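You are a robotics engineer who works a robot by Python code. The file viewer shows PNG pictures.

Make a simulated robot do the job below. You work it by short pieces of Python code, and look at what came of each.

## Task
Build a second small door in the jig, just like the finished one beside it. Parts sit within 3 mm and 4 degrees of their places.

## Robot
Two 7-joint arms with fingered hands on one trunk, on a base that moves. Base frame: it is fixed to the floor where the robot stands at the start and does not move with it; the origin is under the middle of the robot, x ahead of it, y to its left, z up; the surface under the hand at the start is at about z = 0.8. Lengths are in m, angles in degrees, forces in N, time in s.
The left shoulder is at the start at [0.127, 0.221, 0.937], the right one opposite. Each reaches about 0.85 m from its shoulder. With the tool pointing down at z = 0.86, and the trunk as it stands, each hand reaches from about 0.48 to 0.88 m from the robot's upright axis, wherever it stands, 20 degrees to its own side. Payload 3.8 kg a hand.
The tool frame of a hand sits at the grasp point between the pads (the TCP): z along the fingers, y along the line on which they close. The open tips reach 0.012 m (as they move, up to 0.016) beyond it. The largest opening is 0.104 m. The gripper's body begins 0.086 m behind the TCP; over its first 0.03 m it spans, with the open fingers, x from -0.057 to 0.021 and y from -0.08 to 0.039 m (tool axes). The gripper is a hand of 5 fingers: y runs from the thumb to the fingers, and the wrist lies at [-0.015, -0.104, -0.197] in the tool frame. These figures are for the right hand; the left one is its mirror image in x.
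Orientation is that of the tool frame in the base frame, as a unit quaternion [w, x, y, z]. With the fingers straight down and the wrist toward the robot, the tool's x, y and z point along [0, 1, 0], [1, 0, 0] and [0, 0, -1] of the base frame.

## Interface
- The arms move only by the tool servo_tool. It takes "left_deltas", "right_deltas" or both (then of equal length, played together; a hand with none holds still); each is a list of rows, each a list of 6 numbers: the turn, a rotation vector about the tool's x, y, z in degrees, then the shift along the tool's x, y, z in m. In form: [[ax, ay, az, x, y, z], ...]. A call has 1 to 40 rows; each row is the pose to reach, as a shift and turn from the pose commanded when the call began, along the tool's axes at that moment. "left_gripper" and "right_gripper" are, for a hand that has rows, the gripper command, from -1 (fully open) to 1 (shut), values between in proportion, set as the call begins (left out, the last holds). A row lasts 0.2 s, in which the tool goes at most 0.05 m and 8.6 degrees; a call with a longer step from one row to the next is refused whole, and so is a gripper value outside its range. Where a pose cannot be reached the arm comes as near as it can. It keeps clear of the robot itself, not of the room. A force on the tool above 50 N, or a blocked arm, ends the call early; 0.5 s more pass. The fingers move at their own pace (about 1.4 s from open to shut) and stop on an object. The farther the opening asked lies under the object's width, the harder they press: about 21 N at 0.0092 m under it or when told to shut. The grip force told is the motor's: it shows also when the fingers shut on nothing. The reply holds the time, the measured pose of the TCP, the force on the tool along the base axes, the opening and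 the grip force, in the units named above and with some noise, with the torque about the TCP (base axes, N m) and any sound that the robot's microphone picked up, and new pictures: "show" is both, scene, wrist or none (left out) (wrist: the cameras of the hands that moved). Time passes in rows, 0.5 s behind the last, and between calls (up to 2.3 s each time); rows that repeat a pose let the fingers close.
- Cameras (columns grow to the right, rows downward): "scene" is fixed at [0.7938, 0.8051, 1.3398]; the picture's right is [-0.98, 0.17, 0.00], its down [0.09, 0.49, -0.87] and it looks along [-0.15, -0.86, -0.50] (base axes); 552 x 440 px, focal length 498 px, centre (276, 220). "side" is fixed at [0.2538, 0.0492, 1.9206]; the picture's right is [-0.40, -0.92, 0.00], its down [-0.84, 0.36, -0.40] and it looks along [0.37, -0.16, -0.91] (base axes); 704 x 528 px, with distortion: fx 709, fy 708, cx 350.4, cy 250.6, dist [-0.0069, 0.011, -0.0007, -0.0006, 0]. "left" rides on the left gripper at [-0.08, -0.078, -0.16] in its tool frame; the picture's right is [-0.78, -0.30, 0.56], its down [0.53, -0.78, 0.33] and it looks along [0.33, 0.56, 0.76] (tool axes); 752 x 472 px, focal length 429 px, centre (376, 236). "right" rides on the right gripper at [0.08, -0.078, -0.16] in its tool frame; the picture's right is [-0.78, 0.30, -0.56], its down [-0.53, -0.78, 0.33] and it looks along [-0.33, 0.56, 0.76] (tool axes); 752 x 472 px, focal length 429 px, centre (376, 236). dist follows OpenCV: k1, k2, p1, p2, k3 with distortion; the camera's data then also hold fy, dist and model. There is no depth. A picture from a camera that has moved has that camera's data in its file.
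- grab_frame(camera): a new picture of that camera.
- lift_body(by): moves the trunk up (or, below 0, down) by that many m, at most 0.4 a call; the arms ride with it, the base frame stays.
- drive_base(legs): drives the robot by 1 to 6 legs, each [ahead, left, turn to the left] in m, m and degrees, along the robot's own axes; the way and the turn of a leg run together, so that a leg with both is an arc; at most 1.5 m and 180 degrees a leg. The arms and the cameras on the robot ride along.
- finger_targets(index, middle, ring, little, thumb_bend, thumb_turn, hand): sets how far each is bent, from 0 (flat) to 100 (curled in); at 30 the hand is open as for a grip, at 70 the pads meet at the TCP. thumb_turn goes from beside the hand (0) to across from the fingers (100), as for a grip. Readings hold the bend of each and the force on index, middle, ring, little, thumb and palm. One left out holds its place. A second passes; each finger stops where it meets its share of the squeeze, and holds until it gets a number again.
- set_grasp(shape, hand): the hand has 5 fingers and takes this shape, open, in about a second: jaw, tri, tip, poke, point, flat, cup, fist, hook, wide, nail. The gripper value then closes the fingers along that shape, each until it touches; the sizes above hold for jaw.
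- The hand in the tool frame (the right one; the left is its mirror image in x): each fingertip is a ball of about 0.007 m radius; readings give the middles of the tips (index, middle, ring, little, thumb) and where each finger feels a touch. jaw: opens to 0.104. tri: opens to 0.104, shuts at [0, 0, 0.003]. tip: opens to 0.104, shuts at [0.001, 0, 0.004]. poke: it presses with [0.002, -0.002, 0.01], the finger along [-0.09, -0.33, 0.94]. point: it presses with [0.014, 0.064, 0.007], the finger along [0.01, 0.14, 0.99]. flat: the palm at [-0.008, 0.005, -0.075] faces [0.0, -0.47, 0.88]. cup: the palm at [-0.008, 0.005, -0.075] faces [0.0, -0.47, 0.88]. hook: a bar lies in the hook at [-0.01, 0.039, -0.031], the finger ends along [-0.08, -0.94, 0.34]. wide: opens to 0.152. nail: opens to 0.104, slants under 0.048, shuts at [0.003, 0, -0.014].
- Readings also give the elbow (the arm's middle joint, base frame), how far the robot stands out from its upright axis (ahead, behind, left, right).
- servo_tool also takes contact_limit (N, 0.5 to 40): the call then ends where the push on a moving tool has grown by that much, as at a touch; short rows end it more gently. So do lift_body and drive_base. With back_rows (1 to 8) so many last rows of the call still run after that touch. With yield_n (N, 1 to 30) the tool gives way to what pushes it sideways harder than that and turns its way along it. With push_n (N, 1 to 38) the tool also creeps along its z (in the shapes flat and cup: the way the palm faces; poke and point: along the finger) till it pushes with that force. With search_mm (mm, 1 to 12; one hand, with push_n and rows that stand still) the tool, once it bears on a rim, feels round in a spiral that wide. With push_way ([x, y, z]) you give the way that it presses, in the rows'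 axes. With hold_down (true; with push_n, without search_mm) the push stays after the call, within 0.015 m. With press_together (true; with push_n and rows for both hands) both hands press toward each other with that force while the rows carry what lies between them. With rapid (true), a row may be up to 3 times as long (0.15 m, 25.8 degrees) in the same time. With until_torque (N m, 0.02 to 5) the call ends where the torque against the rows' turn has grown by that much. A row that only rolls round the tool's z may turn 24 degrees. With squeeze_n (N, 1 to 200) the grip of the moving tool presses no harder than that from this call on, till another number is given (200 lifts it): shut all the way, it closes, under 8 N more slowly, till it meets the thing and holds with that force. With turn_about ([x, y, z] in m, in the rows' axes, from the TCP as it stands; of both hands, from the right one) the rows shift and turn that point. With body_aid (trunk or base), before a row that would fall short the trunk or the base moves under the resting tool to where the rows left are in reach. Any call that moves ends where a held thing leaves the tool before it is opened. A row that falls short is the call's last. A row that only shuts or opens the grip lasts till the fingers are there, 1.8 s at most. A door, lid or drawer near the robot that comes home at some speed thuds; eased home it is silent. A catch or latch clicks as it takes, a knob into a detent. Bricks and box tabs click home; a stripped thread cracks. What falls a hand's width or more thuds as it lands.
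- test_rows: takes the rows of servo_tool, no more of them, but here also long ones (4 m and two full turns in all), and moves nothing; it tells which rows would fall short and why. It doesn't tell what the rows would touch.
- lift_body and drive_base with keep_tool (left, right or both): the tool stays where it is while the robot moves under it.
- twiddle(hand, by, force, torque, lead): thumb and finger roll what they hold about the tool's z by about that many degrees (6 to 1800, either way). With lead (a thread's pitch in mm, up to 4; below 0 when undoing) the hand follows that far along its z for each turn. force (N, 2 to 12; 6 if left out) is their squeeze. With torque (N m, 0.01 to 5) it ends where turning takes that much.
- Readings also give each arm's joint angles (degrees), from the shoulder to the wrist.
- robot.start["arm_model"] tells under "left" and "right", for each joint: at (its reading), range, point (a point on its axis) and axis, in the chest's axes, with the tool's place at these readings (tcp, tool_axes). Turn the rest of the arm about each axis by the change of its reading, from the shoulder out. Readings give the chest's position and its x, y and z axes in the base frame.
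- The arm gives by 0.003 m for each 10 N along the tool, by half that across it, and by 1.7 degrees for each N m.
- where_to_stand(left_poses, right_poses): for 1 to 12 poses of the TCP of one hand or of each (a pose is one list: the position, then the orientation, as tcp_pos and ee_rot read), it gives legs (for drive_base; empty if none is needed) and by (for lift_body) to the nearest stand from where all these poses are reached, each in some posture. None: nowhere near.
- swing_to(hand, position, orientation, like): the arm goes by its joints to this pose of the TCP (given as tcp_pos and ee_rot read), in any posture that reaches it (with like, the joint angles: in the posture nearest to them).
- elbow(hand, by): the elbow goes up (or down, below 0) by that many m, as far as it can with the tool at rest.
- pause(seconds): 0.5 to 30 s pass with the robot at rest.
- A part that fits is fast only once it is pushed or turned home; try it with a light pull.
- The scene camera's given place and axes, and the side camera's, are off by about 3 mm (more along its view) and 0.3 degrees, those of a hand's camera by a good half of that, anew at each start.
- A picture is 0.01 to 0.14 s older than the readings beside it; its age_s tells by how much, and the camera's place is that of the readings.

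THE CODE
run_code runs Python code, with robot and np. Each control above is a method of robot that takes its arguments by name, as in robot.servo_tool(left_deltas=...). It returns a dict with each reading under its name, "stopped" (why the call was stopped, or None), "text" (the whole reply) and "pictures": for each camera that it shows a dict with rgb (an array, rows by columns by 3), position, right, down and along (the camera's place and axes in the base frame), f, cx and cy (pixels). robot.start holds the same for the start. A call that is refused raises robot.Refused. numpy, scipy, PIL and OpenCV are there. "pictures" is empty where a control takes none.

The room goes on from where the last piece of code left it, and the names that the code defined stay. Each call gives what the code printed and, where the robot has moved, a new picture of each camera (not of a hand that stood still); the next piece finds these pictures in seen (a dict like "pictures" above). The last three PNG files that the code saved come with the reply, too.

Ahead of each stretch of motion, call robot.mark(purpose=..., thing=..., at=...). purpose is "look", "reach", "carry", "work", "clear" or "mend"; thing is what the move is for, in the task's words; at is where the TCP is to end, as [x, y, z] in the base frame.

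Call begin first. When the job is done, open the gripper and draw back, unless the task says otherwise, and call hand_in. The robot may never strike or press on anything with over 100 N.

Request:
begin()

```text
The code runs in /workdir/runs/start0.
t: 0.0
left_tcp_pos: [0.4691, 0.0178, 1.0485]
left_ee_rot: [-0.001, 0.707, 0.707, 0.0]
left_wrist_force: [-0.7, -0.7, -0.2]
left_moment: [-0.01, -0.04, -0.03]
left_opening: 0.1038
left_finger_force: 0.0
left_shape: jaw
left_bend: [30.0, 30.0, 30.0, 30.0, 30.0, 97.0]
left_finger forces: [0.0, 0.0, 0.0, 0.0, 0.1, 0.0]
left_fingertips: [[-0.0059, 0.0579, 0.0027], [0.0125, 0.0591, 0.0046], [0.0282, 0.06, -0.0005], [0.0436, 0.0574, -0.0187], [0.0, -0.0582, 0.0026]]
left_joint angles: [141.8, 23.8, -62.1, 102.9, 86.2, -115.2, 76.1]
left_elbow: [0.3656, 0.3156, 1.0717]
right_tcp_pos: [0.4346, -0.3903, 1.0863]
right_ee_rot: [0.001, 0.707, 0.707, 0.0]
right_wrist_force: [-0.4, 0.2, 0.4]
right_moment: [-0.04, 0.01, 0.0]
right_opening: 0.1039
right_finger_force: 0.1
right_shape: jaw
right_bend: [30.0, 30.0, 30.0, 30.0, 30.0, 97.0]
right_finger forces: [0.0, 0.0, 0.0, 0.0, 0.0, 0.0]
right_fingertips: [[0.0055, 0.0579, 0.0039], [-0.0107, 0.0587, 0.0034], [-0.0281, 0.0595, 0.0002], [-0.0422, 0.0577, -0.0195], [0.0004, -0.0592, 0.002]]
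right_joint angles: [51.5, 115.8, 18.9, 100.5, 116.4, -92.5, 17.6]
right_elbow: [0.0941, -0.4811, 1.0698]
trunk travel left (down, up): [-0.05, 0.406]
robot x, y, heading: [0.0036, -0.0006, 0.2]
stands out: [0.545, 0.317, 0.385, 0.553]
chest position: [0.0918, 0.0011, 0.9531]
chest axes: [[0.9097, 0.0, -0.4153], [0.0, 1.0, 0.0001], [0.4153, -0.0001, 0.9097]]
at 0 s; pictures: scene, right, left, side
```

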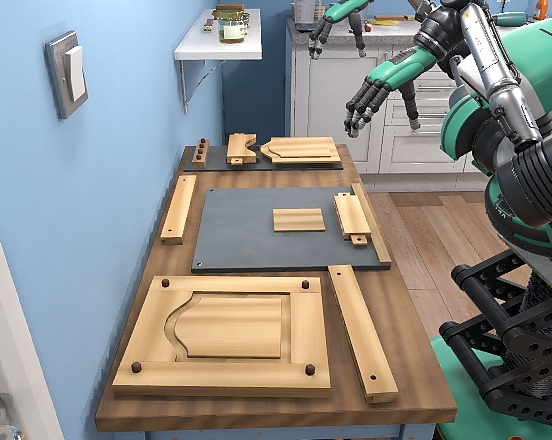

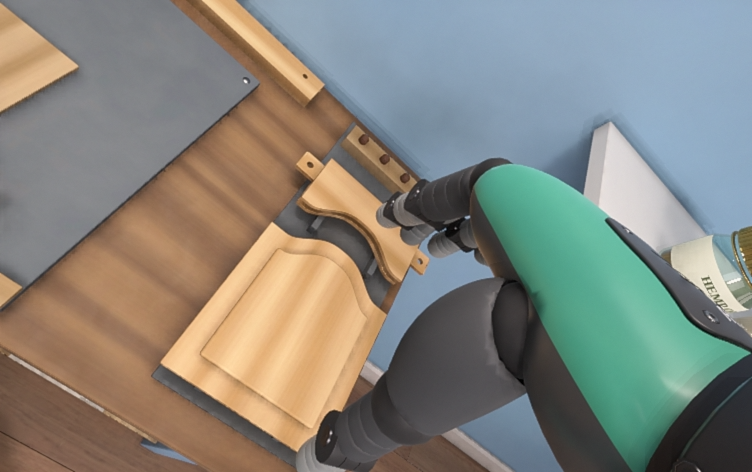

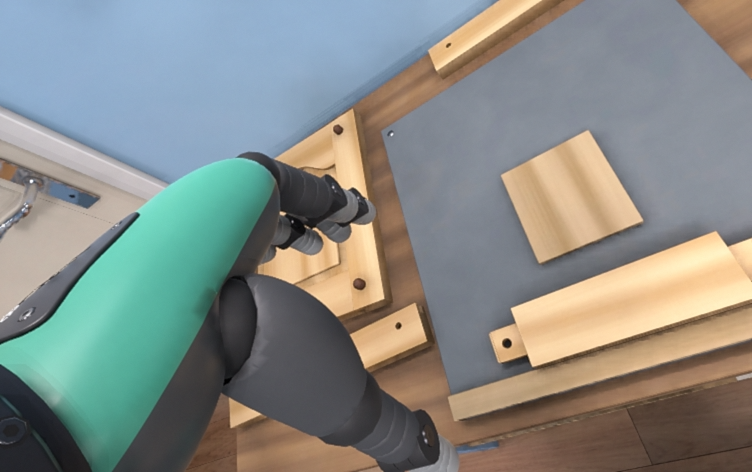

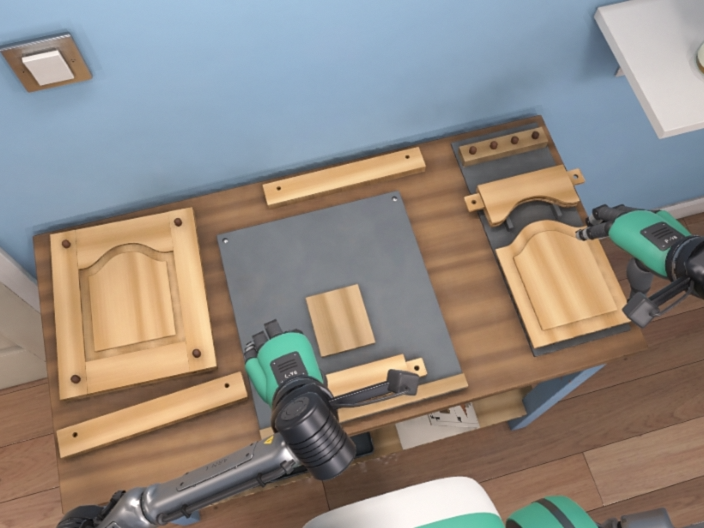

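```python
import numpy as np, cv2, json
from PIL import Image
S=robot.start
print(S.keys())
for k,v in S['pictures'].items():
    print(k,{a:(b if a!='rgb' else b.shape) for a,b in v.items()})
print(S['arm_model'])
def crop(img,box,s,name):
    x0,y0,x1,y1=box
    im=Image.fromarray(img[y0:y1,x0:x1]).resize(((x1-x0)*s,(y1-y0)*s),Image.BICUBIC)
    im.save(name)
P=S['pictures']
crop(P['side']['rgb'],(20,180,280,480),4,'a.png')
crop(P['side']['rgb'],(430,100,680,380),4,'b.png')
crop(P['scene']['rgb'],(90,120,430,420),4,'c.png')
```

```text
dict_keys(['stopped', 'text', 't', 'left_tcp_pos', 'left_ee_rot', 'left_wrist_force', 'left_moment', 'left_opening', 'left_finger_force', 'left_shape', 'left_bend', 'left_finger forces', 'left_fingertips', 'left_joint angles', 'left_elbow', 'right_tcp_pos', 'right_ee_rot', 'right_wrist_force', 'right_moment', 'right_opening', 'right_finger_force', 'right_shape', 'right_bend', 'right_finger forces', 'right_fingertips', 'right_joint angles', 'right_elbow', 'trunk travel left (down, up)', 'robot x, y, heading', 'stands out', 'chest position', 'chest axes', 'pictures', 'arm_model'])
scene {'position': array([0.7938, 0.8051, 1.3398]), 'right': array([-0.9846,  0.1745,  0.    ]), 'down': array([ 0.0864,  0.4875, -0.8688]), 'along': array([-0.1516, -0.8555, -0.4951]), 'f': 498.3, 'cx': 276.0, 'cy': 220.0, 'age_s': 0.029, 'rgb': (440, 552, 3)}
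right {'position': array([ 0.355 , -0.3116,  1.2483]), 'right': array([ 0.2972, -0.7762,  0.5561]), 'down': array([-0.7772, -0.535 , -0.3313]), 'along': array([ 0.5546, -0.3337, -0.7622]), 'f': 429.3, 'cx': 376.0, 'cy': 236.0, 'age_s': 0.04, 'rgb': (472, 752, 3)}
left {'position': array([ 0.391 , -0.064 ,  1.2064]), 'right': array([-0.2958, -0.7764, -0.5565]), 'down': array([-0.7768,  0.5346, -0.3329]), 'along': array([ 0.5561,  0.3338, -0.7612]), 'f': 429.3, 'cx': 376.0, 'cy': 236.0, 'age_s': 0.051, 'rgb': (472, 752, 3)}
side {'position': array([0.2538, 0.0492, 1.9206]), 'right': array([-0.3986, -0.9171,  0.    ]), 'down': array([-0.8387,  0.3645, -0.4045]), 'along': array([ 0.371 , -0.1612, -0.9145]), 'f': 709.0, 'cx': 350.4, 'cy': 250.6, 'fy': 708.0, 'dist': array([-0.0069,  0.011 , -0.0007, -0.0006,  0.    ]), 'model': 'radial', 'age_s': 0.018, 'rgb': (528, 704, 3)}
{'left': {'at': [141.81, 23.76, -62.12, 102.95, 86.16, -115.17, 76.14], 'range': [[-66.0, 170.0], [-23.0, 147.0], [-147.0, 147.0], [2.0, 144.0], [-164.0, 164.0], [-115.0, 115.0], [-172.0, 172.0]], 'point': [[0.0396, 0.1522, 0.0001], [0.0396, 0.2212, 0.0001], [0.0892, 0.2565, 0.0632], [0.2004, 0.3149, 0.2271], [0.1873, 0.229, 0.2929], [0.127, 0.033, 0.3806], [0.1754, 0.033, 0.3544]], 'axis': [[0.0, -1.0, 0.0001], [-0.7862, 0.0001, 0.618], [-0.5656, -0.4029, -0.7195], [0.8114, -0.428, -0.3981], [0.2705, 0.8787, -0.3934], [-0.4627, -0.2396, -0.8535], [-0.8791, 0.0, 0.4766]], 'slides': [False, False, False, False, False, False, False], 'tcp': [0.3039, 0.018, 0.2445], 'tool_axes': [[0.0, 1.0, -0.0001], [0.9097, 0.0001, 0.4152], [0.4152, -0.0001, -0.9097]]}, 'right': {'at': [51.55, 115.77, 18.93, 100.46, 116.37, -92.55, 17.62], 'range': [[-66.0, 170.0], [-23.0, 147.0], [-147.0, 147.0], [2.0, 144.0], [-164.0, 164.0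], [-115.0, 115.0], [-172.0, 172.0]], 'point': [[0.0396, -0.152, 0.0002], [0.0396, -0.221, 0.0002], [0.0097, -0.2999, 0.0238], [-0.0493, -0.4798, 0.1064], [-0.0137, -0.4735, 0.2093], [0.0789, -0.4061, 0.4007], [0.1272, -0.4061, 0.3744]], 'axis': [[0.0, -1.0, 0.0001], [-0.6216, 0.0, -0.7833], [-0.3406, -0.9005, 0.2703], [-0.8689, 0.4114, 0.2754], [0.415, 0.3022, 0.8582], [0.1442, -0.9532, 0.2659], [0.879, 0.0, -0.4769]], 'slides': [False, False, False, False, False, False, False], 'tcp': [0.2558, -0.3911, 0.2646], 'tool_axes': [[0.0002, 1.0, 0.0003], [0.9098, -0.0003, 0.415], [0.415, 0.0002, -0.9098]]}}
at 0 s; pictures: a.png, b.png, c.png
```

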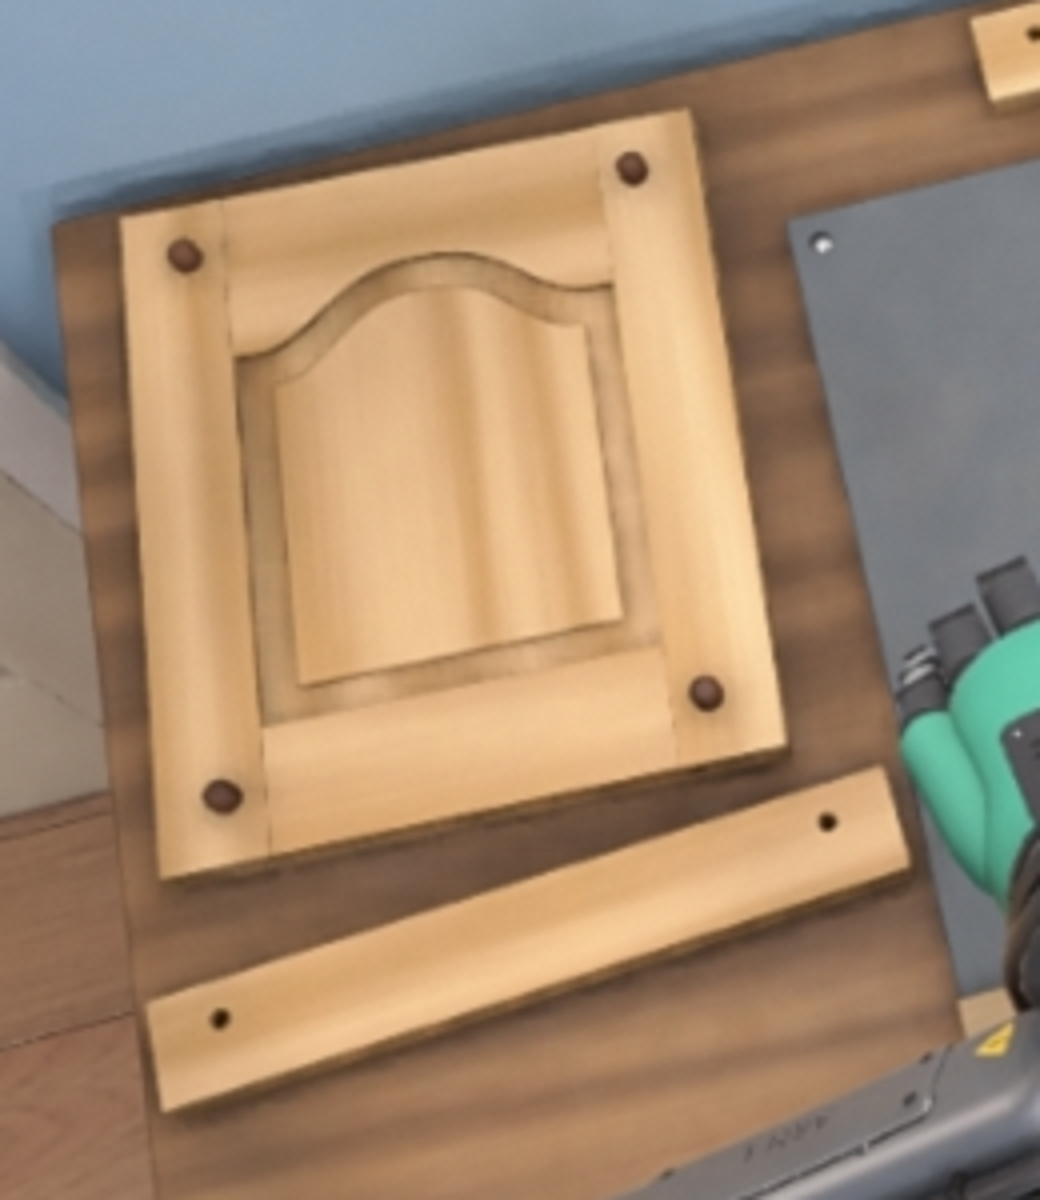

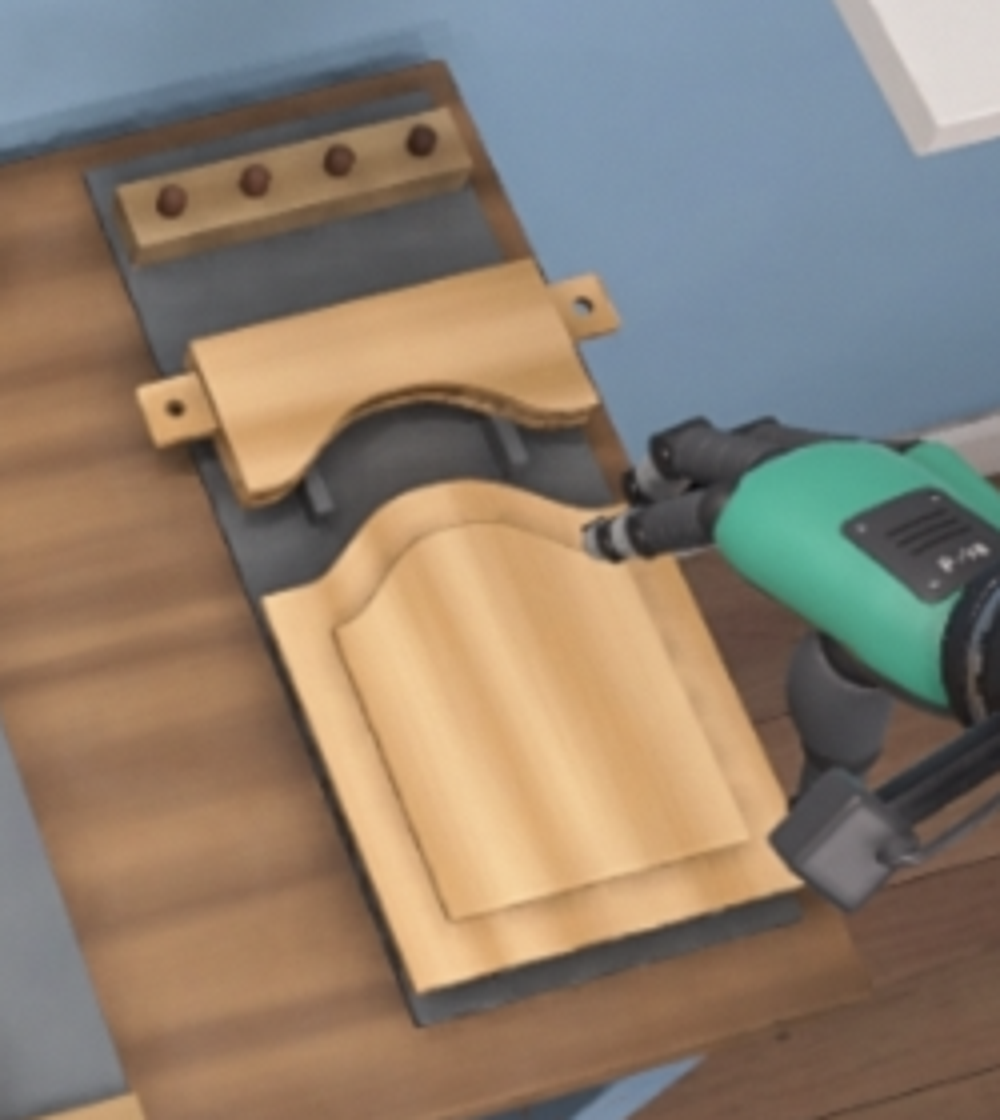

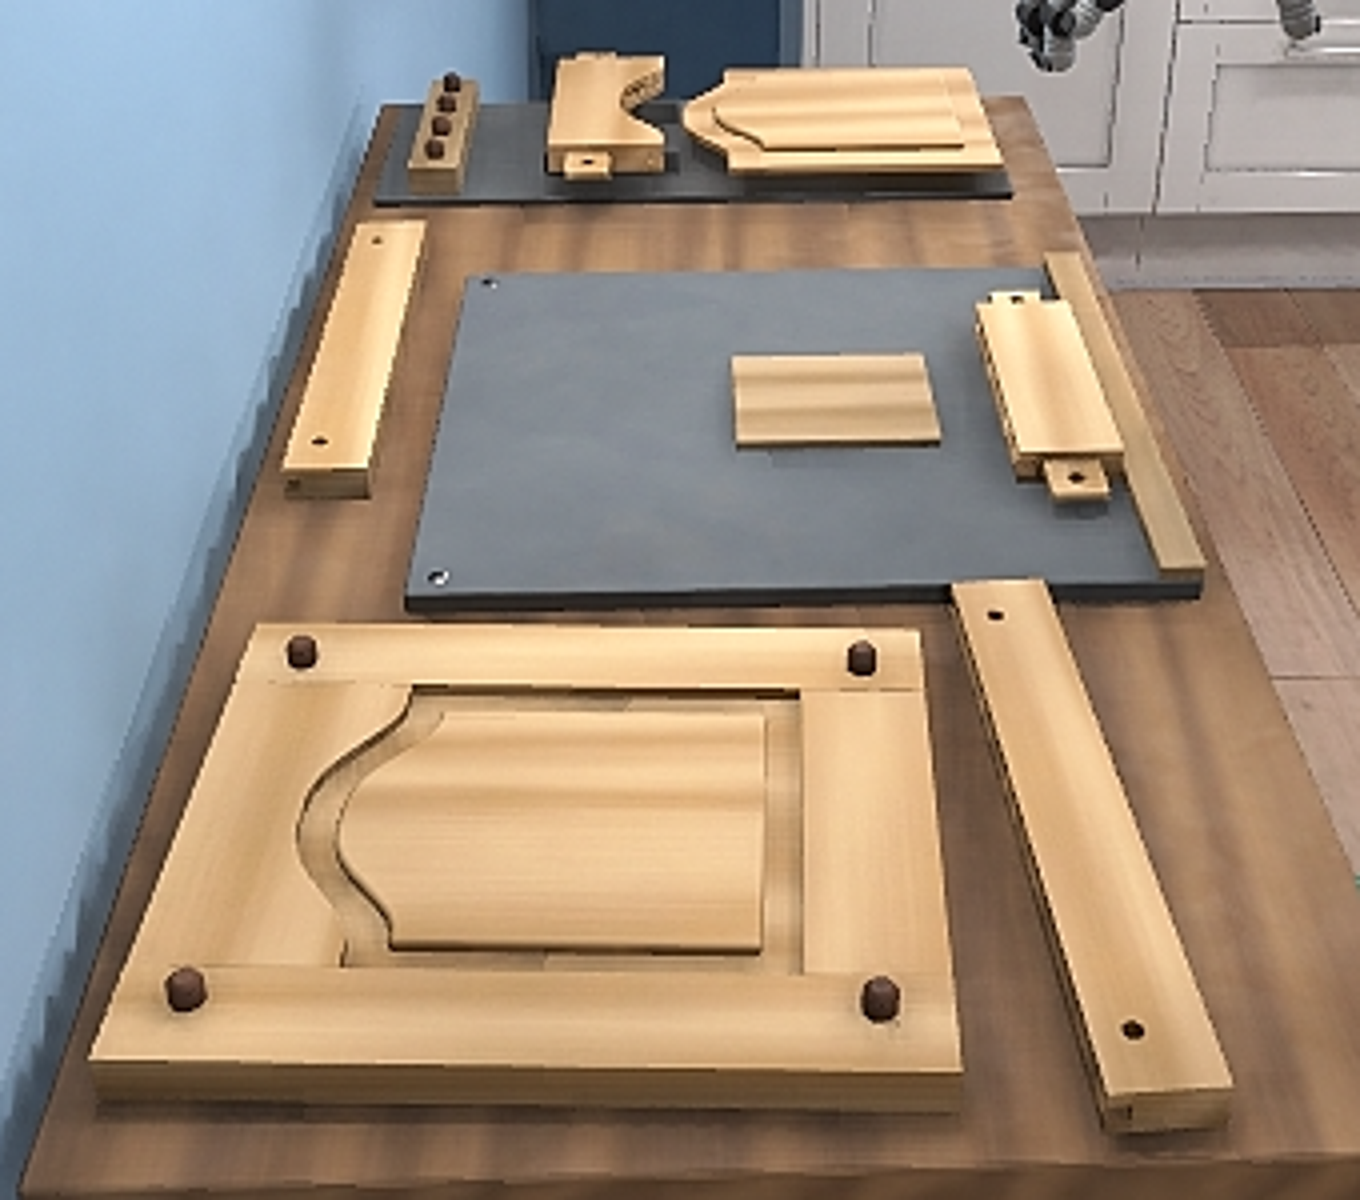

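```python
from scipy.spatial.transform import Rotation as Rot
def cam_proj(c,p):
    p=np.atleast_2d(np.array(p,float))-c['position']
    x=p@c['right']/(p@c['along']); y=p@c['down']/(p@c['along'])
    if 'dist' in c:
        k1,k2,p1,p2,k3=c['dist']; r2=x*x+y*y; g=1+k1*r2+k2*r2**2+k3*r2**3
        x,y=x*g+2*p1*x*y+p2*(r2+2*x*x), y*g+p1*(r2+2*y*y)+2*p2*x*y
    return np.stack([c['f']*x+c['cx'],c.get('fy',c['f'])*y+c['cy']],-1)
def cam_ray(c,uv):
    x=(uv[0]-c['cx'])/c['f']; y=(uv[1]-c['cy'])/c.get('fy',c['f'])
    if 'dist' in c:
        K=np.eye(3)
        x,y=cv2.undistortPoints(np.array([[[x,y]]],float),K,np.array(c['dist']))[0,0]
    d=c['along']+x*c['right']+y*c['down']
    return d/np.linalg.norm(d)
def bp(c,uv,z):
    d=cam_ray(c,uv); return c['position']+d*(z-c['position'][2])/d[2]
def tri(obs):
    A=np.zeros((3,3));b=np.zeros(3)
    for c,uv in obs:
        d=cam_ray(c,uv);M=np.eye(3)-np.outer(d,d);A+=M;b+=M@c['position']
    p=np.linalg.solve(A,b)
    return p,[np.round(cam_proj(c,p)[0]-np.array(uv),1) for c,uv in obs]
def avg(cam,n=8):
    L=[robot.grab_frame(camera=cam) for i in range(n)]
    c=dict(L[0]['pictures'][cam])
    c['rgb']=np.mean([l['pictures'][cam]['rgb'].astype(float) for l in L],0).round().astype(np.uint8)
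    return c
A0={k:avg(k,6) for k in ['scene','side','left','right']}
for k in A0: print(k,A0[k]['position'],A0[k]['along'])
crop(A0['left']['rgb'],(370,180,752,440),3,'a.png')
crop(A0['right']['rgb'],(140,110,450,472),3,'b.png')
crop(A0['side']['rgb'],(210,130,480,450),4,'c.png')
```

```text
scene [0.7938 0.8051 1.3398] [-0.1516 -0.8555 -0.4951]
side [0.2538 0.0492 1.9206] [ 0.371  -0.1612 -0.9145]
left [ 0.391  -0.064   1.2064] [ 0.5561  0.3338 -0.7612]
right [ 0.355  -0.3116  1.2483] [ 0.5546 -0.3337 -0.7622]
at 0 s; pictures: a.png, b.png, c.png
```

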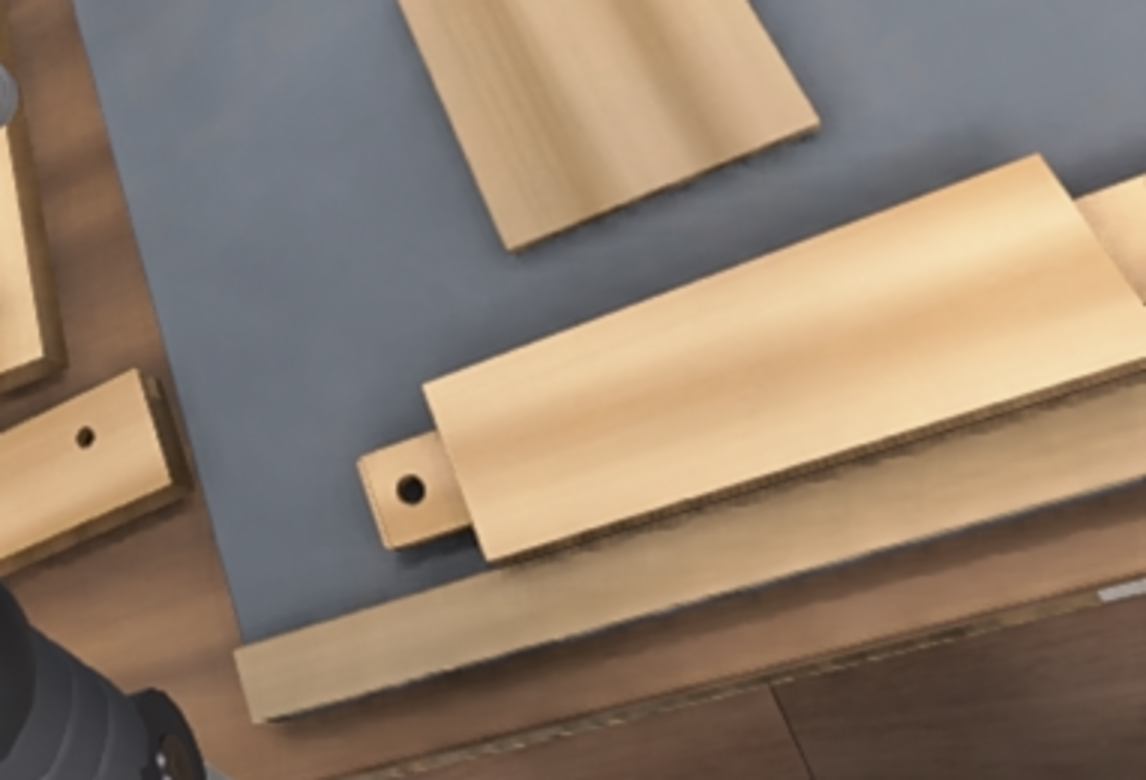

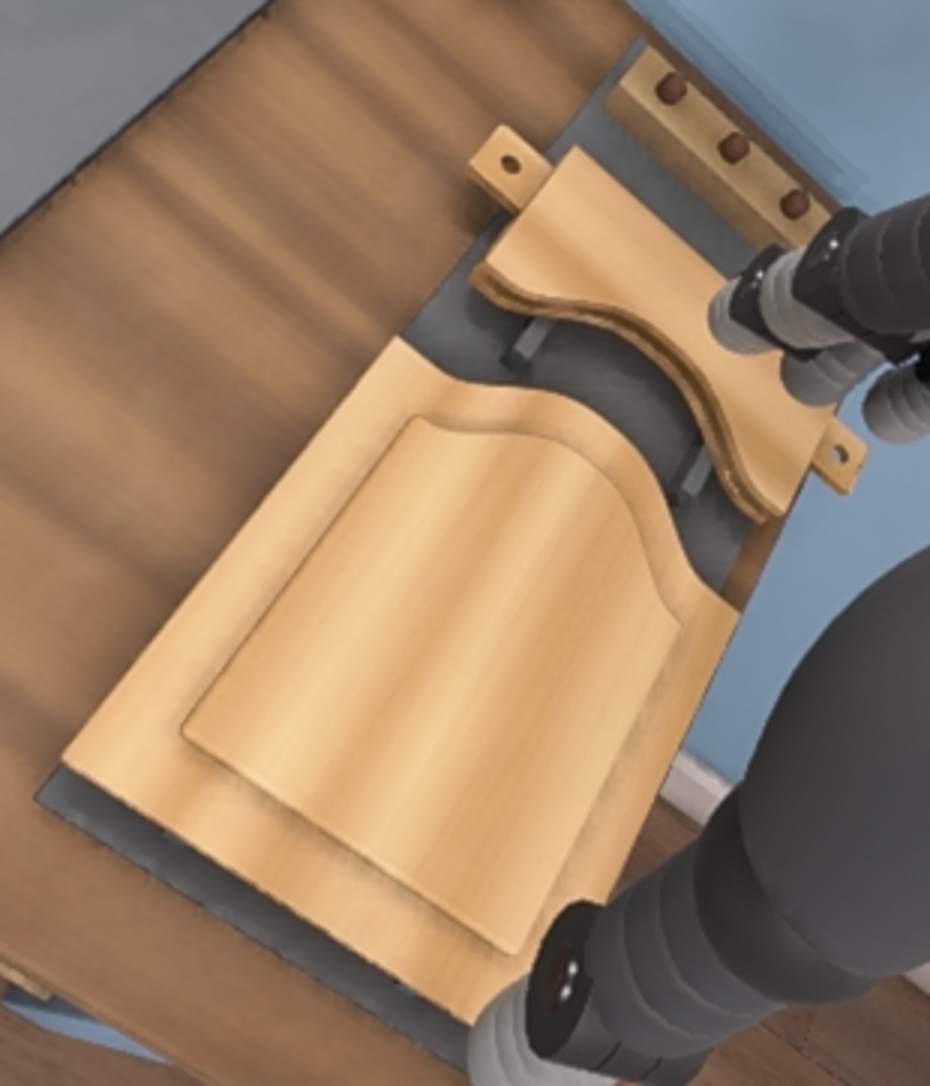

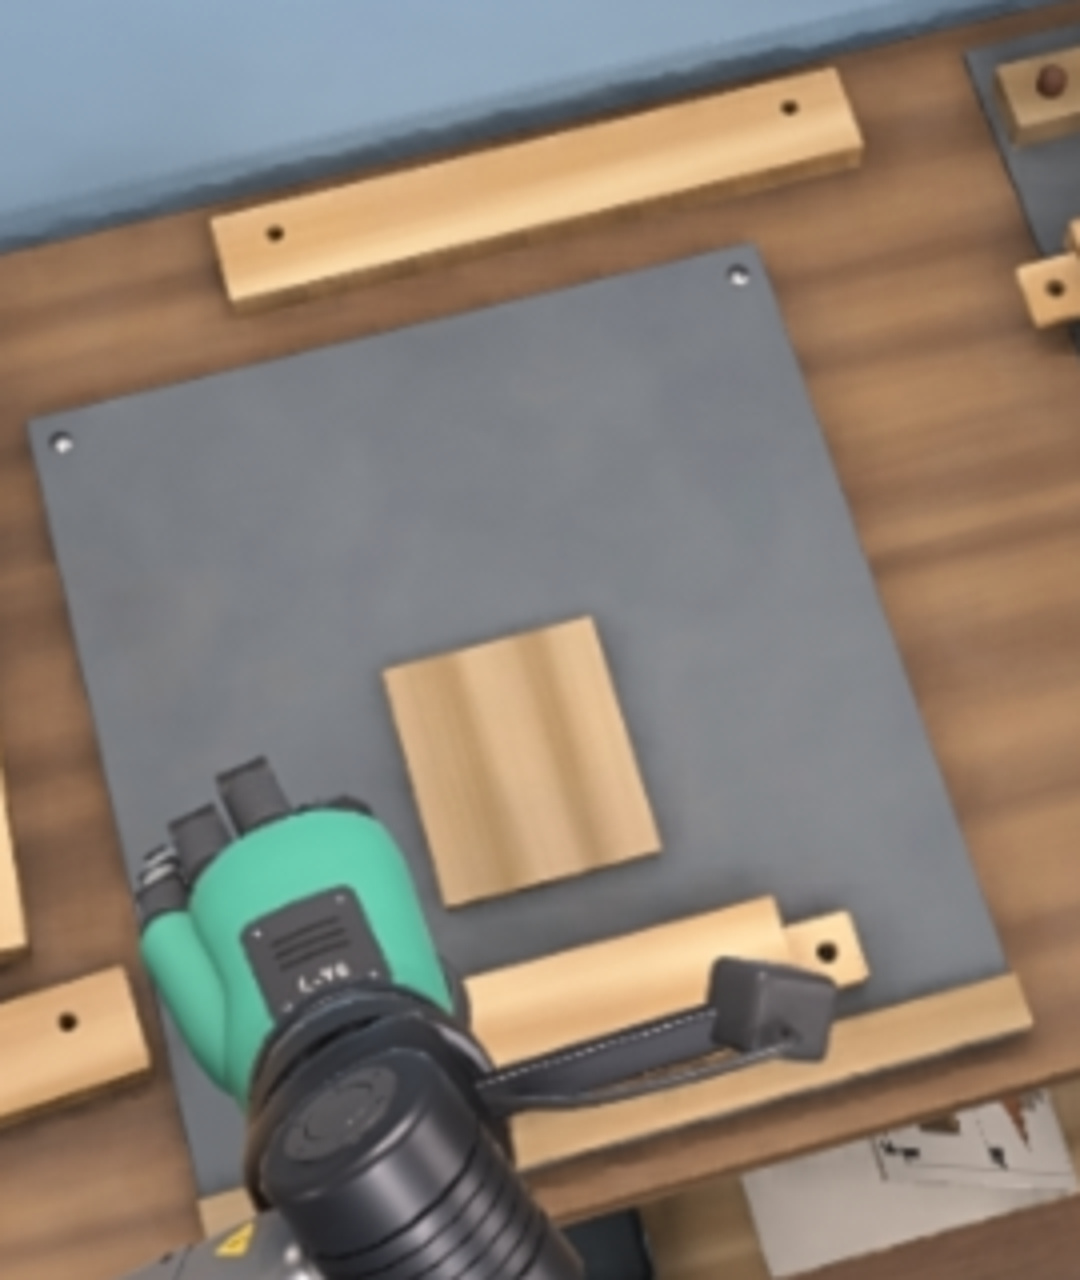

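```python
def U(x0,y0,s): return lambda X,Y:(x0+X/s,y0+Y/s)
sc=U(90,120,4); sa=U(20,180,4); sb=U(430,100,4); sd=U(210,130,4); lf=U(370,180,3); rt=U(140,110,3)
O={
'jigFL':{'scene':sc(405,597),'side':sd(28,421),'left':(381.5,130)},
'jigFR':{'scene':sc(468,278),'side':sd(755,243),'right':(258,81)},
'scrL':{'scene':sc(437,577),'side':sd(61,442),'left':(391.5,133.5)},
'scrR':{'scene':sc(489,284),'side':sd(738,275),'right':(246.5,80.5)},
'padFL':{'scene':sc(736,442),'side':sd(383,671),'left':(501,175.5)},
'padFR':{'scene':sc(731,356),'side':sd(591,616),'left':(589.5,130),'right':(78.5,66.5)},
'padNR':{'scene':sc(923,353),'side':sd(661,849),'left':lf(820,124)},
'padNL':{'scene':sc(940,440),'side':sd(447,906),'left':lf(508,250)},
'brHL':{'scene':sc(1076,477),'left':lf(411,489)},
'brHR':{'scene':sc(1017,298),'side':sd(827,952)},
'brFL':{'scene':sc(1016,453),'left':lf(422,385)},
'brNL':{'scene':sc(1122,451),'left':lf(487,561)},
'brFR':{'scene':sc(976,305),'left':lf(1038,153),'side':sd(774,896)},
'AHL':{'scene':sc(319,441),'side':sd(275,233),'left':(448.5,45.5)},
'AHR':{'scene':sc(377,240),'side':sd(789,107),'right':(305,76.5)},
'ALF':{'scene':sc(282,468),'side':sd(211,217)},
'ALN':{'scene':sc(368,467),'side':sd(232,301)},
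'ARF':{'scene':sc(357,224),'side':sd(835,68)},
'ARN':{'scene':sc(424,222),'side':sd(863,146)},
'BHR':{'scene':sc(995,615),'side':sa(827,821),'left':lf(85,437)},
'BHL':{'scene':sc(1133,1030),'side':sa(220,1018)},
'BRF':{'scene':sc(951,584),'side':sa(883,766),'left':lf(136,369)},
'BRN':{'scene':sc(1042,580),'side':sa(909,866),'left':lf(172,485)},
'BLF':{'scene':sc(1108,1093),'side':sa(146,1004)},
'BLN':{'scene':sc(1232,1086),'side':sa(164,1110)},
'DFL':{'scene':sc(90,1058),'side':sa(121,217)},
'DNL':{'scene':sc(962,1071),'side':sa(161,879)},
'DFR':{'scene':sc(254,625),'side':sa(689,109)},
'DNR':{'scene':sc(919,630),'side':sa(785,746),'left':lf(45,357)},
'trHL':{'scene':sc(587,161),'side':sb(175,408),'right':rt(510,163)},
'trHR':{'side':sb(583,305),'right':rt(840,454)},
'trFL':{'scene':sc(548,144),'side':sb(189,346),'right':rt(576,145)},
'trNL':{'scene':sc(664,144),'side':sb(250,494),'right':rt(484,261)},
'trNR':{'scene':sc(664,57),'side':sb(598,402),'right':rt(783,511)},
'trFR':{'scene':sc(560,58),'side':sb(531,259)},
'pNL':{'scene':sc(1003,165),'side':sb(420,991),'right':rt(62,757)},
'pFL':{'scene':sc(729,166),'side':sb(263,597),'right':rt(397,336)},
'pFR':{'scene':sc(727,70),'right':rt(740,612)},
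'fNL':{'scene':sc(963,144),'side':sb(452,920),'right':rt(183,732)},
'fNR':{'side':sb(747,838),'right':rt(514,953)},
'fFL':{'scene':sc(763,146),'side':sb(336,630),'right':rt(417,417)},
'peg1':{'scene':sc(434,146),'side':sb(172,199),'right':rt(673,86)},
'peg2':{'scene':sc(441,123),'side':sb(256,179),'right':rt(736,145)},
'peg3':{'scene':sc(447,101),'side':sb(340,158),'right':rt(797,201)},
'peg4':{'scene':sc(452,80),'side':sb(422,138)},
}
for k,o in O.items():
    p,r=tri([(A0[c],uv) for c,uv in o.items()]); print(k,np.round(p,4),[list(x) for x in r])
```

```text
jigFL [0.8176 0.0495 0.8148] [[np.float64(-1.0), np.float64(0.3)], [np.float64(2.6), np.float64(0.5)], [np.float64(-2.8), np.float64(0.9)]]
jigFR [ 0.7703 -0.2712  0.8153] [[np.float64(-0.3), np.float64(0.6)], [np.float64(1.4), np.float64(1.8)], [np.float64(1.2), np.float64(-2.8)]]
scrL [0.8019 0.0393 0.8157] [[np.float64(-0.5), np.float64(0.9)], [np.float64(3.0), np.float64(0.6)], [np.float64(-3.5), np.float64(-0.1)]]
scrR [ 0.7588 -0.2591  0.8157] [[np.float64(-0.4), np.float64(0.8)], [np.float64(2.2), np.float64(1.4)], [np.float64(0.3), np.float64(-3.5)]]
padFL [ 0.6478 -0.0465  0.8221] [[np.float64(-0.4), np.float64(0.4)], [np.float64(2.6), np.float64(0.8)], [np.float64(-4.0), np.float64(-0.1)]]
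padFR [ 0.6344 -0.1356  0.8216] [[np.float64(-0.1), np.float64(0.8)], [np.float64(3.4), np.float64(1.5)], [np.float64(-3.5), np.float64(0.6)], [np.float64(1.2), np.float64(-3.6)]]
padNR [ 0.532  -0.1193  0.8247] [[np.float64(-0.5), np.float64(-0.1)], [np.float64(2.4), np.float64(1.1)], [np.float64(-5.7), np.float64(-0.1)]]
padNL [ 0.5457 -0.0325  0.8214] [[np.float64(-0.6), np.float64(0.2)], [np.float64(2.6), np.float64(0.9)], [np.float64(-4.6), np.float64(0.1)]]
brHL [0.4919 0.0223 0.8277] [[np.float64(-0.4), np.float64(-0.1)], [np.float64(0.0), np.float64(0.9)]]
brHR [ 0.4681 -0.1569  0.8342] [[np.float64(-0.4), np.float64(-0.2)], [np.float64(-0.0), np.float64(0.6)]]
brFL [0.5162 0.0039 0.8327] [[np.float64(-0.0), np.float64(-0.0)], [np.float64(-0.0), np.float64(-0.0)]]
brNL [0.4648 0.0112 0.8329] [[np.float64(-0.2), np.float64(-0.0)], [np.float64(0.0), np.float64(0.4)]]
brFR [ 0.4946 -0.1498  0.836 ] [[np.float64(-0.6), np.float64(-0.3)], [np.float64(-5.7), np.float64(0.8)], [np.float64(2.0), np.float64(1.0)]]
AHL [ 0.8552 -0.0798  0.8243] [[np.float64(-0.5), np.float64(0.6)], [np.float64(2.6), np.float64(1.0)], [np.float64(-3.3), np.float64(-0.4)]]
AHR [ 0.8225 -0.3137  0.824 ] [[np.float64(-0.4), np.float64(0.9)], [np.float64(2.3), np.float64(1.7)], [np.float64(0.8), np.float64(-3.6)]]
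ALF [ 0.8729 -0.0524  0.8292] [[np.float64(-0.8), np.float64(-0.4)], [np.float64(0.1), np.float64(1.0)]]
ALN [ 0.8311 -0.0462  0.8288] [[np.float64(-0.6), np.float64(-0.3)], [np.float64(0.1), np.float64(0.8)]]
ARF [ 0.834  -0.3373  0.828 ] [[np.float64(-0.5), np.float64(-0.3)], [np.float64(0.1), np.float64(0.7)]]
ARN [ 0.7929 -0.3312  0.8285] [[np.float64(-0.3), np.float64(-0.1)], [np.float64(0.0), np.float64(0.4)]]
BHR [0.5619 0.121  0.8227] [[np.float64(-0.8), np.float64(0.7)], [np.float64(2.8), np.float64(0.8)], [np.float64(-3.9), np.float64(0.1)]]
BHL [0.5834 0.3604 0.8272] [[np.float64(-0.3), np.float64(-0.1)], [np.float64(-0.1), np.float64(0.3)]]
BRF [0.5743 0.0937 0.8222] [[np.float64(-0.7), np.float64(0.6)], [np.float64(2.6), np.float64(0.7)], [np.float64(-3.7), np.float64(0.1)]]
BRN [0.5327 0.0977 0.8218] [[np.float64(-0.6), np.float64(0.7)], [np.float64(2.9), np.float64(0.8)], [np.float64(-4.3), np.float64(-0.3)]]
BLF [0.6    0.3846 0.8273] [[np.float64(-0.0), np.float64(-0.0)], [np.float64(-0.0), np.float64(-0.0)]]
BLN [0.5592 0.3882 0.8265] [[np.float64(-0.0), np.float64(-0.0)], [np.float64(-0.0), np.float64(-0.0)]]
DFL [0.9259 0.3131 0.8293] [[np.float64(-1.1), np.float64(-0.5)], [np.float64(0.1), np.float64(0.9)]]
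DNL [0.6442 0.3676 0.8275] [[np.float64(-0.2), np.float64(-0.1)], [np.float64(-0.1), np.float64(0.1)]]
DFR [0.8812 0.0752 0.827 ] [[np.float64(-0.4), np.float64(-0.2)], [np.float64(0.0), np.float64(0.5)]]
DNR [0.5972 0.1258 0.8222] [[np.float64(-0.6), np.float64(0.8)], [np.float64(3.0), np.float64(0.5)], [np.float64(-4.0), np.float64(0.1)]]
trHL [ 0.6873 -0.3741  0.8412] [[np.float64(-0.3), np.float64(0.6)], [np.float64(2.2), np.float64(1.3)], [np.float64(0.1), np.float64(-3.3)]]
trHR [ 0.6731 -0.5725  0.8202] [[np.float64(0.8), np.float64(-0.4)], [np.float64(-1.0), np.float64(-0.5)]]
trFL [ 0.7101 -0.3924  0.847 ] [[np.float64(-0.2), np.float64(0.7)], [np.float64(2.5), np.float64(0.8)], [np.float64(-0.5), np.float64(-3.2)]]
trNL [ 0.6365 -0.3824  0.8463] [[np.float64(-0.3), np.float64(0.5)], [np.float64(2.3), np.float64(1.1)], [np.float64(-0.3), np.float64(-3.2)]]
trNR [ 0.6147 -0.5372  0.8493] [[np.float64(-0.3), np.float64(0.2)], [np.float64(1.8), np.float64(1.4)], [np.float64(-0.1), np.float64(-2.5)]]
trFR [ 0.6884 -0.5431  0.8522] [[np.float64(-0.4), np.float64(-0.2)], [np.float64(0.0), np.float64(0.8)]]
pNL [ 0.4211 -0.3461  0.832 ] [[np.float64(-0.7), np.float64(0.1)], [np.float64(2.3), np.float64(1.2)], [np.float64(-2.1), np.float64(-2.9)]]
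pFL [ 0.5963 -0.3698  0.8334] [[np.float64(-0.3), np.float64(0.4)], [np.float64(2.3), np.float64(1.2)], [np.float64(-0.4), np.float64(-3.3)]]
pFR [ 0.5685 -0.5404  0.8364] [[np.float64(-0.2), np.float64(-0.2)], [np.float64(-0.6), np.float64(0.4)]]
fNL [ 0.4406 -0.371   0.8376] [[np.float64(-0.5), np.float64(0.2)], [np.float64(2.7), np.float64(1.0)], [np.float64(-2.0), np.float64(-3.7)]]
fNR [ 0.4476 -0.5663  0.6935] [[np.float64(0.3), np.float64(0.9)], [np.float64(0.7), np.float64(-1.2)]]
fFL [ 0.5701 -0.3892  0.8375] [[np.float64(-0.2), np.float64(0.4)], [np.float64(2.3), np.float64(0.9)], [np.float64(-0.7), np.float64(-3.2)]]
peg1 [ 0.7822 -0.4223  0.8384] [[np.float64(-0.2), np.float64(0.7)], [np.float64(2.0), np.float64(1.4)], [np.float64(0.7), np.float64(-3.0)]]
peg2 [ 0.7761 -0.4613  0.839 ] [[np.float64(-0.3), np.float64(0.6)], [np.float64(2.0), np.float64(1.4)], [np.float64(0.5), np.float64(-2.8)]]
peg3 [ 0.7704 -0.5002  0.8397] [[np.float64(-0.4), np.float64(0.5)], [np.float64(1.8), np.float64(1.5)], [np.float64(0.6), np.float64(-2.5)]]
peg4 [ 0.7654 -0.5347  0.844 ] [[np.float64(-0.5), np.float64(-0.3)], [np.float64(0.1), np.float64(0.9)]]
at 0 s; pictures: none, as the robot has not moved
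```

```python
from scipy.optimize import least_squares
np.set_printoptions(suppress=True,linewidth=170,precision=4)
def corr(c,d):
    # d: shift (right,down,along) m, rotvec in camera axes (rad)
    c2=dict(c); R=np.stack([c['right'],c['down'],c['along']],1)
    u,s,vt=np.linalg.svd(R); R=u@vt
    c2['position']=c['position']+R@d[:3]
    R2=R@Rot.from_rotvec(d[3:]).as_matrix()
    c2['right'],c2['down'],c2['along']=R2.T
    return c2
cams=['scene','side','left','right']
O.pop('fNR',None); 
names=list(O)
X0=np.array([tri([(A0[c],uv) for c,uv in O[k].items()])[0] for k in names])
sig={'scene':np.r_[.002,.002,.004,[np.radians(.25)]*3],'side':np.r_[.002,.002,.004,[np.radians(.25)]*3],'left':np.r_[.0012,.0012,.0025,[np.radians(.17)]*3],'right':np.r_[.0012,.0012,.0025,[np.radians(.17)]*3]}
groups=[['jigFL','jigFR'],['padFL','padFR','padNR','padNL'],['brHL','brHR'],['brFL','brNL','brFR'],['AHL','AHR','ALF','ALN','ARF','ARN','BHR','BHL','BRF','BRN','BLF','BLN','DFL','DNL','DFR','DNR'],['trHL','trHR'],['trFL','trNL','trNR','trFR'],['pNL','pFL','pFR'],['fNL','fFL'],['peg1','peg2','peg3','peg4']]
def res(x):
    D=x[:24].reshape(4,6); X=x[24:].reshape(-1,3); r=[]
    C={c:corr(A0[c],D[i]) for i,c in enumerate(cams)}
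    for i,c in enumerate(cams): r+=list(D[i]/sig[c])
    for j,k in enumerate(names):
        for c,uv in O[k].items(): r+=list((cam_proj(C[c],X[j])[0]-uv)/0.4)
    for g in groups:
        z=X[[names.index(k) for k in g],2]; r+=list((z-z.mean())/0.0003)
    return np.array(r)
s=least_squares(res,np.r_[np.zeros(24),X0.ravel()],loss='soft_l1',x_scale=0.001)
D=s.x[:24].reshape(4,6); X=s.x[24:].reshape(-1,3)
CD={c:D[i] for i,c in enumerate(cams)}
for c in cams: print(c,CD[c][:3]*1000,np.degrees(CD[c][3:]))
C0={c:corr(A0[c],CD[c]) for c in cams}
PT=dict(zip(names,X))
for k in names: print(k,PT[k],np.round([cam_proj(C0[c],PT[k])[0]-uv for c,uv in O[k].items()],1).ravel())
```

```text
scene [ 0.38    0.3974 -0.0027] [-0.1692 -0.1297 -0.1816]
side [0.7249 0.3719 0.9017] [-0.0668  0.2787 -0.0896]
left [-0.6078 -0.1928  0.6241] [-0.0701 -0.0215  0.0045]
right [0.1778 0.2182 0.2182] [-0.0446  0.2181  0.3107]
jigFL [0.8179 0.0479 0.8111] [-0.2 -0.5 -0.2 -0.3  0.2  0.9]
jigFR [ 0.7722 -0.2747  0.811 ] [ 0.  -0.2 -1.2  0.4  0.3  0.1]
scrL [0.8023 0.0375 0.8116] [ 0.2  0.2  0.2 -0.3 -0.2  0. ]
scrR [ 0.7605 -0.2633  0.8111] [-0.  -0.   0.  -0.1 -0.1  0. ]
padFL [ 0.6481 -0.0487  0.8179] [ 0.2 -0.  -0.2 -0.   0.  -0.1]
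padFR [ 0.6355 -0.1377  0.818 ] [ 0.3  0.2  0.3  0.2 -0.2  0.   0.2 -0. ]
padNR [ 0.5325 -0.1226  0.818 ] [-0.2  0.4  0.   0.3  0.  -0.1]
padNL [ 0.5454 -0.0347  0.8179] [ 0.1 -0.4 -0.   0.1 -0.1 -0.1]
brHL [0.4935 0.0234 0.8256] [-0.2 -0.2 -0.   0.1]
brHR [ 0.4668 -0.1643  0.8257] [-0.   0.3  0.1 -0. ]
brFL [0.5175 0.0053 0.8302] [ 0.4  0.  -0.  -0.1]
brNL [0.466  0.0125 0.8302] [ 0.2  0.1  0.  -0.1]
brFR [ 0.4951 -0.1533  0.8302] [-0.4 -0.1  0.1  0.1 -0.5 -0.1]
AHL [ 0.8567 -0.0819  0.8191] [ 0.   0.3 -0.2  0.1  0.1 -0.1]
AHR [ 0.8247 -0.3185  0.819 ] [-0.1  0.1  0.3  0.2  0.1 -0.3]
ALF [ 0.8749 -0.0594  0.8191] [-0.3  0.2  0.2  0.2]
ALN [ 0.8326 -0.053   0.8191] [-0.   0.2  0.1  0. ]
ARF [ 0.836  -0.3462  0.819 ] [ 0.2 -0.3 -0.1 -0.1]
ARN [ 0.7944 -0.3401  0.819 ] [ 0.4  0.  -0.1 -0.3]
BHR [0.5615 0.1193 0.8191] [-0.2  0.2 -0.   0.   0.1  0.1]
BHL [0.5813 0.3561 0.8191] [-0.2  0.   0.   0.3]
BRF [0.5738 0.092  0.819 ] [-0.  -0.1 -0.2 -0.1  0.1  0.1]
BRN [0.5319 0.0958 0.8189] [ 0.2 -0.1  0.2  0.2 -0.2 -0.2]
BLF [0.5981 0.3804 0.8191] [ 0.   0.1  0.1 -0.1]
BLN [0.5569 0.3842 0.819 ] [ 0.  -0.1 -0.1 -0. ]
DFL [0.9275 0.3087 0.819 ] [-0.1 -0.   0.1  0.2]
DNL [0.6427 0.3634 0.819 ] [ 0.  0.  0. -0.]
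DFR [0.8824 0.0699 0.8189] [ 0.4 -0.3 -0.4 -0.4]
DNR [0.5967 0.1239 0.819 ] [ 0.   0.1  0.3 -0.2 -0.2  0.1]
trHL [ 0.6892 -0.3792  0.8357] [ 0.   0.1  0.  -0.  -0.   0. ]
trHR [ 0.6629 -0.5676  0.8357] [ 0.1  0.2  0.1 -0.2]
trFL [ 0.7123 -0.398   0.8416] [ 0.   0.   0.5 -0.7 -0.5 -0. ]
trNL [ 0.6379 -0.3873  0.8416] [ 0.1 -0.2  0.1 -0.1 -0.1 -0.1]
trNR [ 0.617  -0.5452  0.8416] [-0.2  0.1 -0.1  0.1  0.1  0.1]
trFR [ 0.6902 -0.5553  0.8416] [-0.1  0.1  0.   0. ]
pNL [ 0.4213 -0.35    0.8282] [-0.1 -0.6 -0.4 -0.1  0.   0.2]
pFL [ 0.5975 -0.3746  0.8282] [ 0.1 -0.1  0.   0.   0.  -0. ]
pFR [ 0.5737 -0.5474  0.8283] [-1.1  0.1 -0.1  0.2]
fNL [ 0.4409 -0.3758  0.8318] [ 0.1  0.1  0.2 -0.  -0.  -0.1]
fFL [ 0.5713 -0.3943  0.8318] [ 0.2  0.1 -0.  -0.3 -0.1  0.1]
peg1 [ 0.7845 -0.4279  0.8332] [ 0.1 -0.   0.   0.   0.1 -0.1]
peg2 [ 0.7788 -0.4675  0.8332] [-0.  -0.   0.1  0.  -0.  -0. ]
peg3 [ 0.7736 -0.5072  0.8333] [-0.2 -0.  -0.1  0.1  0.   0.2]
peg4 [ 0.7681 -0.5468  0.8332] [-0.1  0.   0.   0.1]
at 0 s; pictures: none, as the robot has not moved
```

```python
d=PT['scrL']-PT['scrR']; print(np.degrees(np.arctan2(-d[0],d[1])))
d=PT['brHL']-PT['brHR']; print(np.degrees(np.arctan2(-d[0],d[1])))
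d=PT['jigFL']-PT['jigFR']; print(np.degrees(np.arctan2(-d[0],d[1])))
TH=np.radians(-8.0)
ea=np.array([np.cos(TH),np.sin(TH),0]); eb=np.array([-np.sin(TH),np.cos(TH),0]); ez=np.array([0,0,1.])
RJ=np.stack([ea,eb,ez],1)
OJ=(PT['brHL']+PT['brHR'])/2; OJ[2]=0
def W(p): return OJ+np.array(p,float)@RJ.T
def J(p): return (np.array(p,float)-OJ)@RJ
for k in names: print(k,np.round(J(PT[k])*1000,1))
def ortho(c,a0,a1,b0,b1,z,ppm=3,name=None,grid=10):
    # mm in jig frame; up = +a, left=+b
    aa=np.arange(a1,a0,-1/ppm)-0.5/ppm; bb=np.arange(b1,b0,-1/ppm)-0.5/ppm
    B,A=np.meshgrid(bb,aa)
    p=W(np.stack([A.ravel()/1000,B.ravel()/1000,np.full(A.size,z)],1))
    uv=cam_proj(c,p).reshape(A.shape+(2,))-0.5
    im=cv2.remap(c['rgb'],uv[...,0].astype(np.float32),uv[...,1].astype(np.float32),cv2.INTER_CUBIC)
    im=np.ascontiguousarray(im)
    if grid:
        for a in range(int(np.ceil(a0/grid))*grid,int(a1)+1,grid):
            y=int(round((a1-a)*ppm)); big=a%(5*grid)==0
            cv2.line(im,(0,y),(14 if big else 7,y),(255,0,0),1)
            if big: cv2.putText(im,str(a),(16,y+4),0,0.45,(255,0,0),1)
            for b in range(int(np.ceil(b0/grid))*grid,int(b1)+1,grid):
                x=int(round((b1-b)*ppm))
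                if big and b%(5*grid)==0: cv2.drawMarker(im,(x,y),(255,0,0),0,7,1)
                elif 0<=y<im.shape[0] and 0<=x<im.shape[1]: im[y,x]=(255,0,0)
        for b in range(int(np.ceil(b0/grid))*grid,int(b1)+1,grid):
            x=int(round((b1-b)*ppm)); big=b%(5*grid)==0
            cv2.line(im,(x,0),(x,14 if big else 7),(255,0,0),1)
            if big: cv2.putText(im,str(b),(x-14,28),0,0.45,(255,0,0),1)
    if name: Image.fromarray(im).save(name)
    return im
ortho(C0['side'],-100,460,-520,520,0.819,1.5,'a.png')
ortho(C0['right'],-60,400,-500,-220,0.830,2.5,'b.png')
crop(A0['scene']['rgb'],(175,125,355,180),8,'c.png')
```

```text
-7.898518395428386
-8.08051933592288
-8.07028694489217
jigFL [318.1 164.2 811.1]
jigFR [ 317.7 -161.6  811. ]
scrL [304.  151.7 811.6]
scrR [ 304.5 -152.   811.1]
padFL [163.3  44.9 817.9]
padFR [163.2 -44.9 818. ]
padNR [ 59.1 -44.3 818. ]
padNL [ 59.6  44.5 817.9]
brHL [  0.1  94.8 825.6]
brHR [ -0.1 -94.8 825.7]
brFL [ 26.4  80.2 830.2]
brNL [-25.6  80.1 830.2]
brFR [ 26.4 -79.9 830.2]
AHL [374.5  41.  819.1]
AHR [ 375.8 -197.7  819. ]
ALF [389.4  65.9 819.1]
ALN [346.6  66.3 819.1]
ARF [ 390.8 -223.5  819. ]
ARN [ 348.8 -223.3  819. ]
BHR [ 54.2 199.3 819.1]
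BHL [ 40.8 436.5 819.1]
BRF [ 70.2 173.9 819. ]
BRN [ 28.1 171.8 818.9]
BLF [ 54.  462.9 819.1]
BLN [ 12.8 460.9 819. ]
DFL [390.3 437.7 819. ]
DNL [100.6 452.3 819. ]
DFR [378.8 194.9 818.9]
DNR [ 88.3 208.7 819. ]
trHL [ 250.  -276.7  835.7]
trHR [ 250.1 -466.9  835.7]
trFL [ 275.5 -292.   841.6]
trNL [ 200.3 -291.8  841.6]
trNR [ 201.6 -451.   841.6]
trFR [ 275.5 -450.8  841.6]
pNL [ -19.3 -285.   828.2]
pFL [ 158.6 -284.9  828.2]
pFR [ 159.  -459.3  828.3]
fNL [   3.6 -307.9  831.8]
fFL [ 135.3 -308.   831.8]
peg1 [ 351.2 -311.6  833.2]
peg2 [ 351.  -351.6  833.2]
peg3 [ 351.4 -391.6  833.3]
peg4 [ 351.5 -431.6  833.2]
at 0 s; pictures: a.png, b.png, c.png
```

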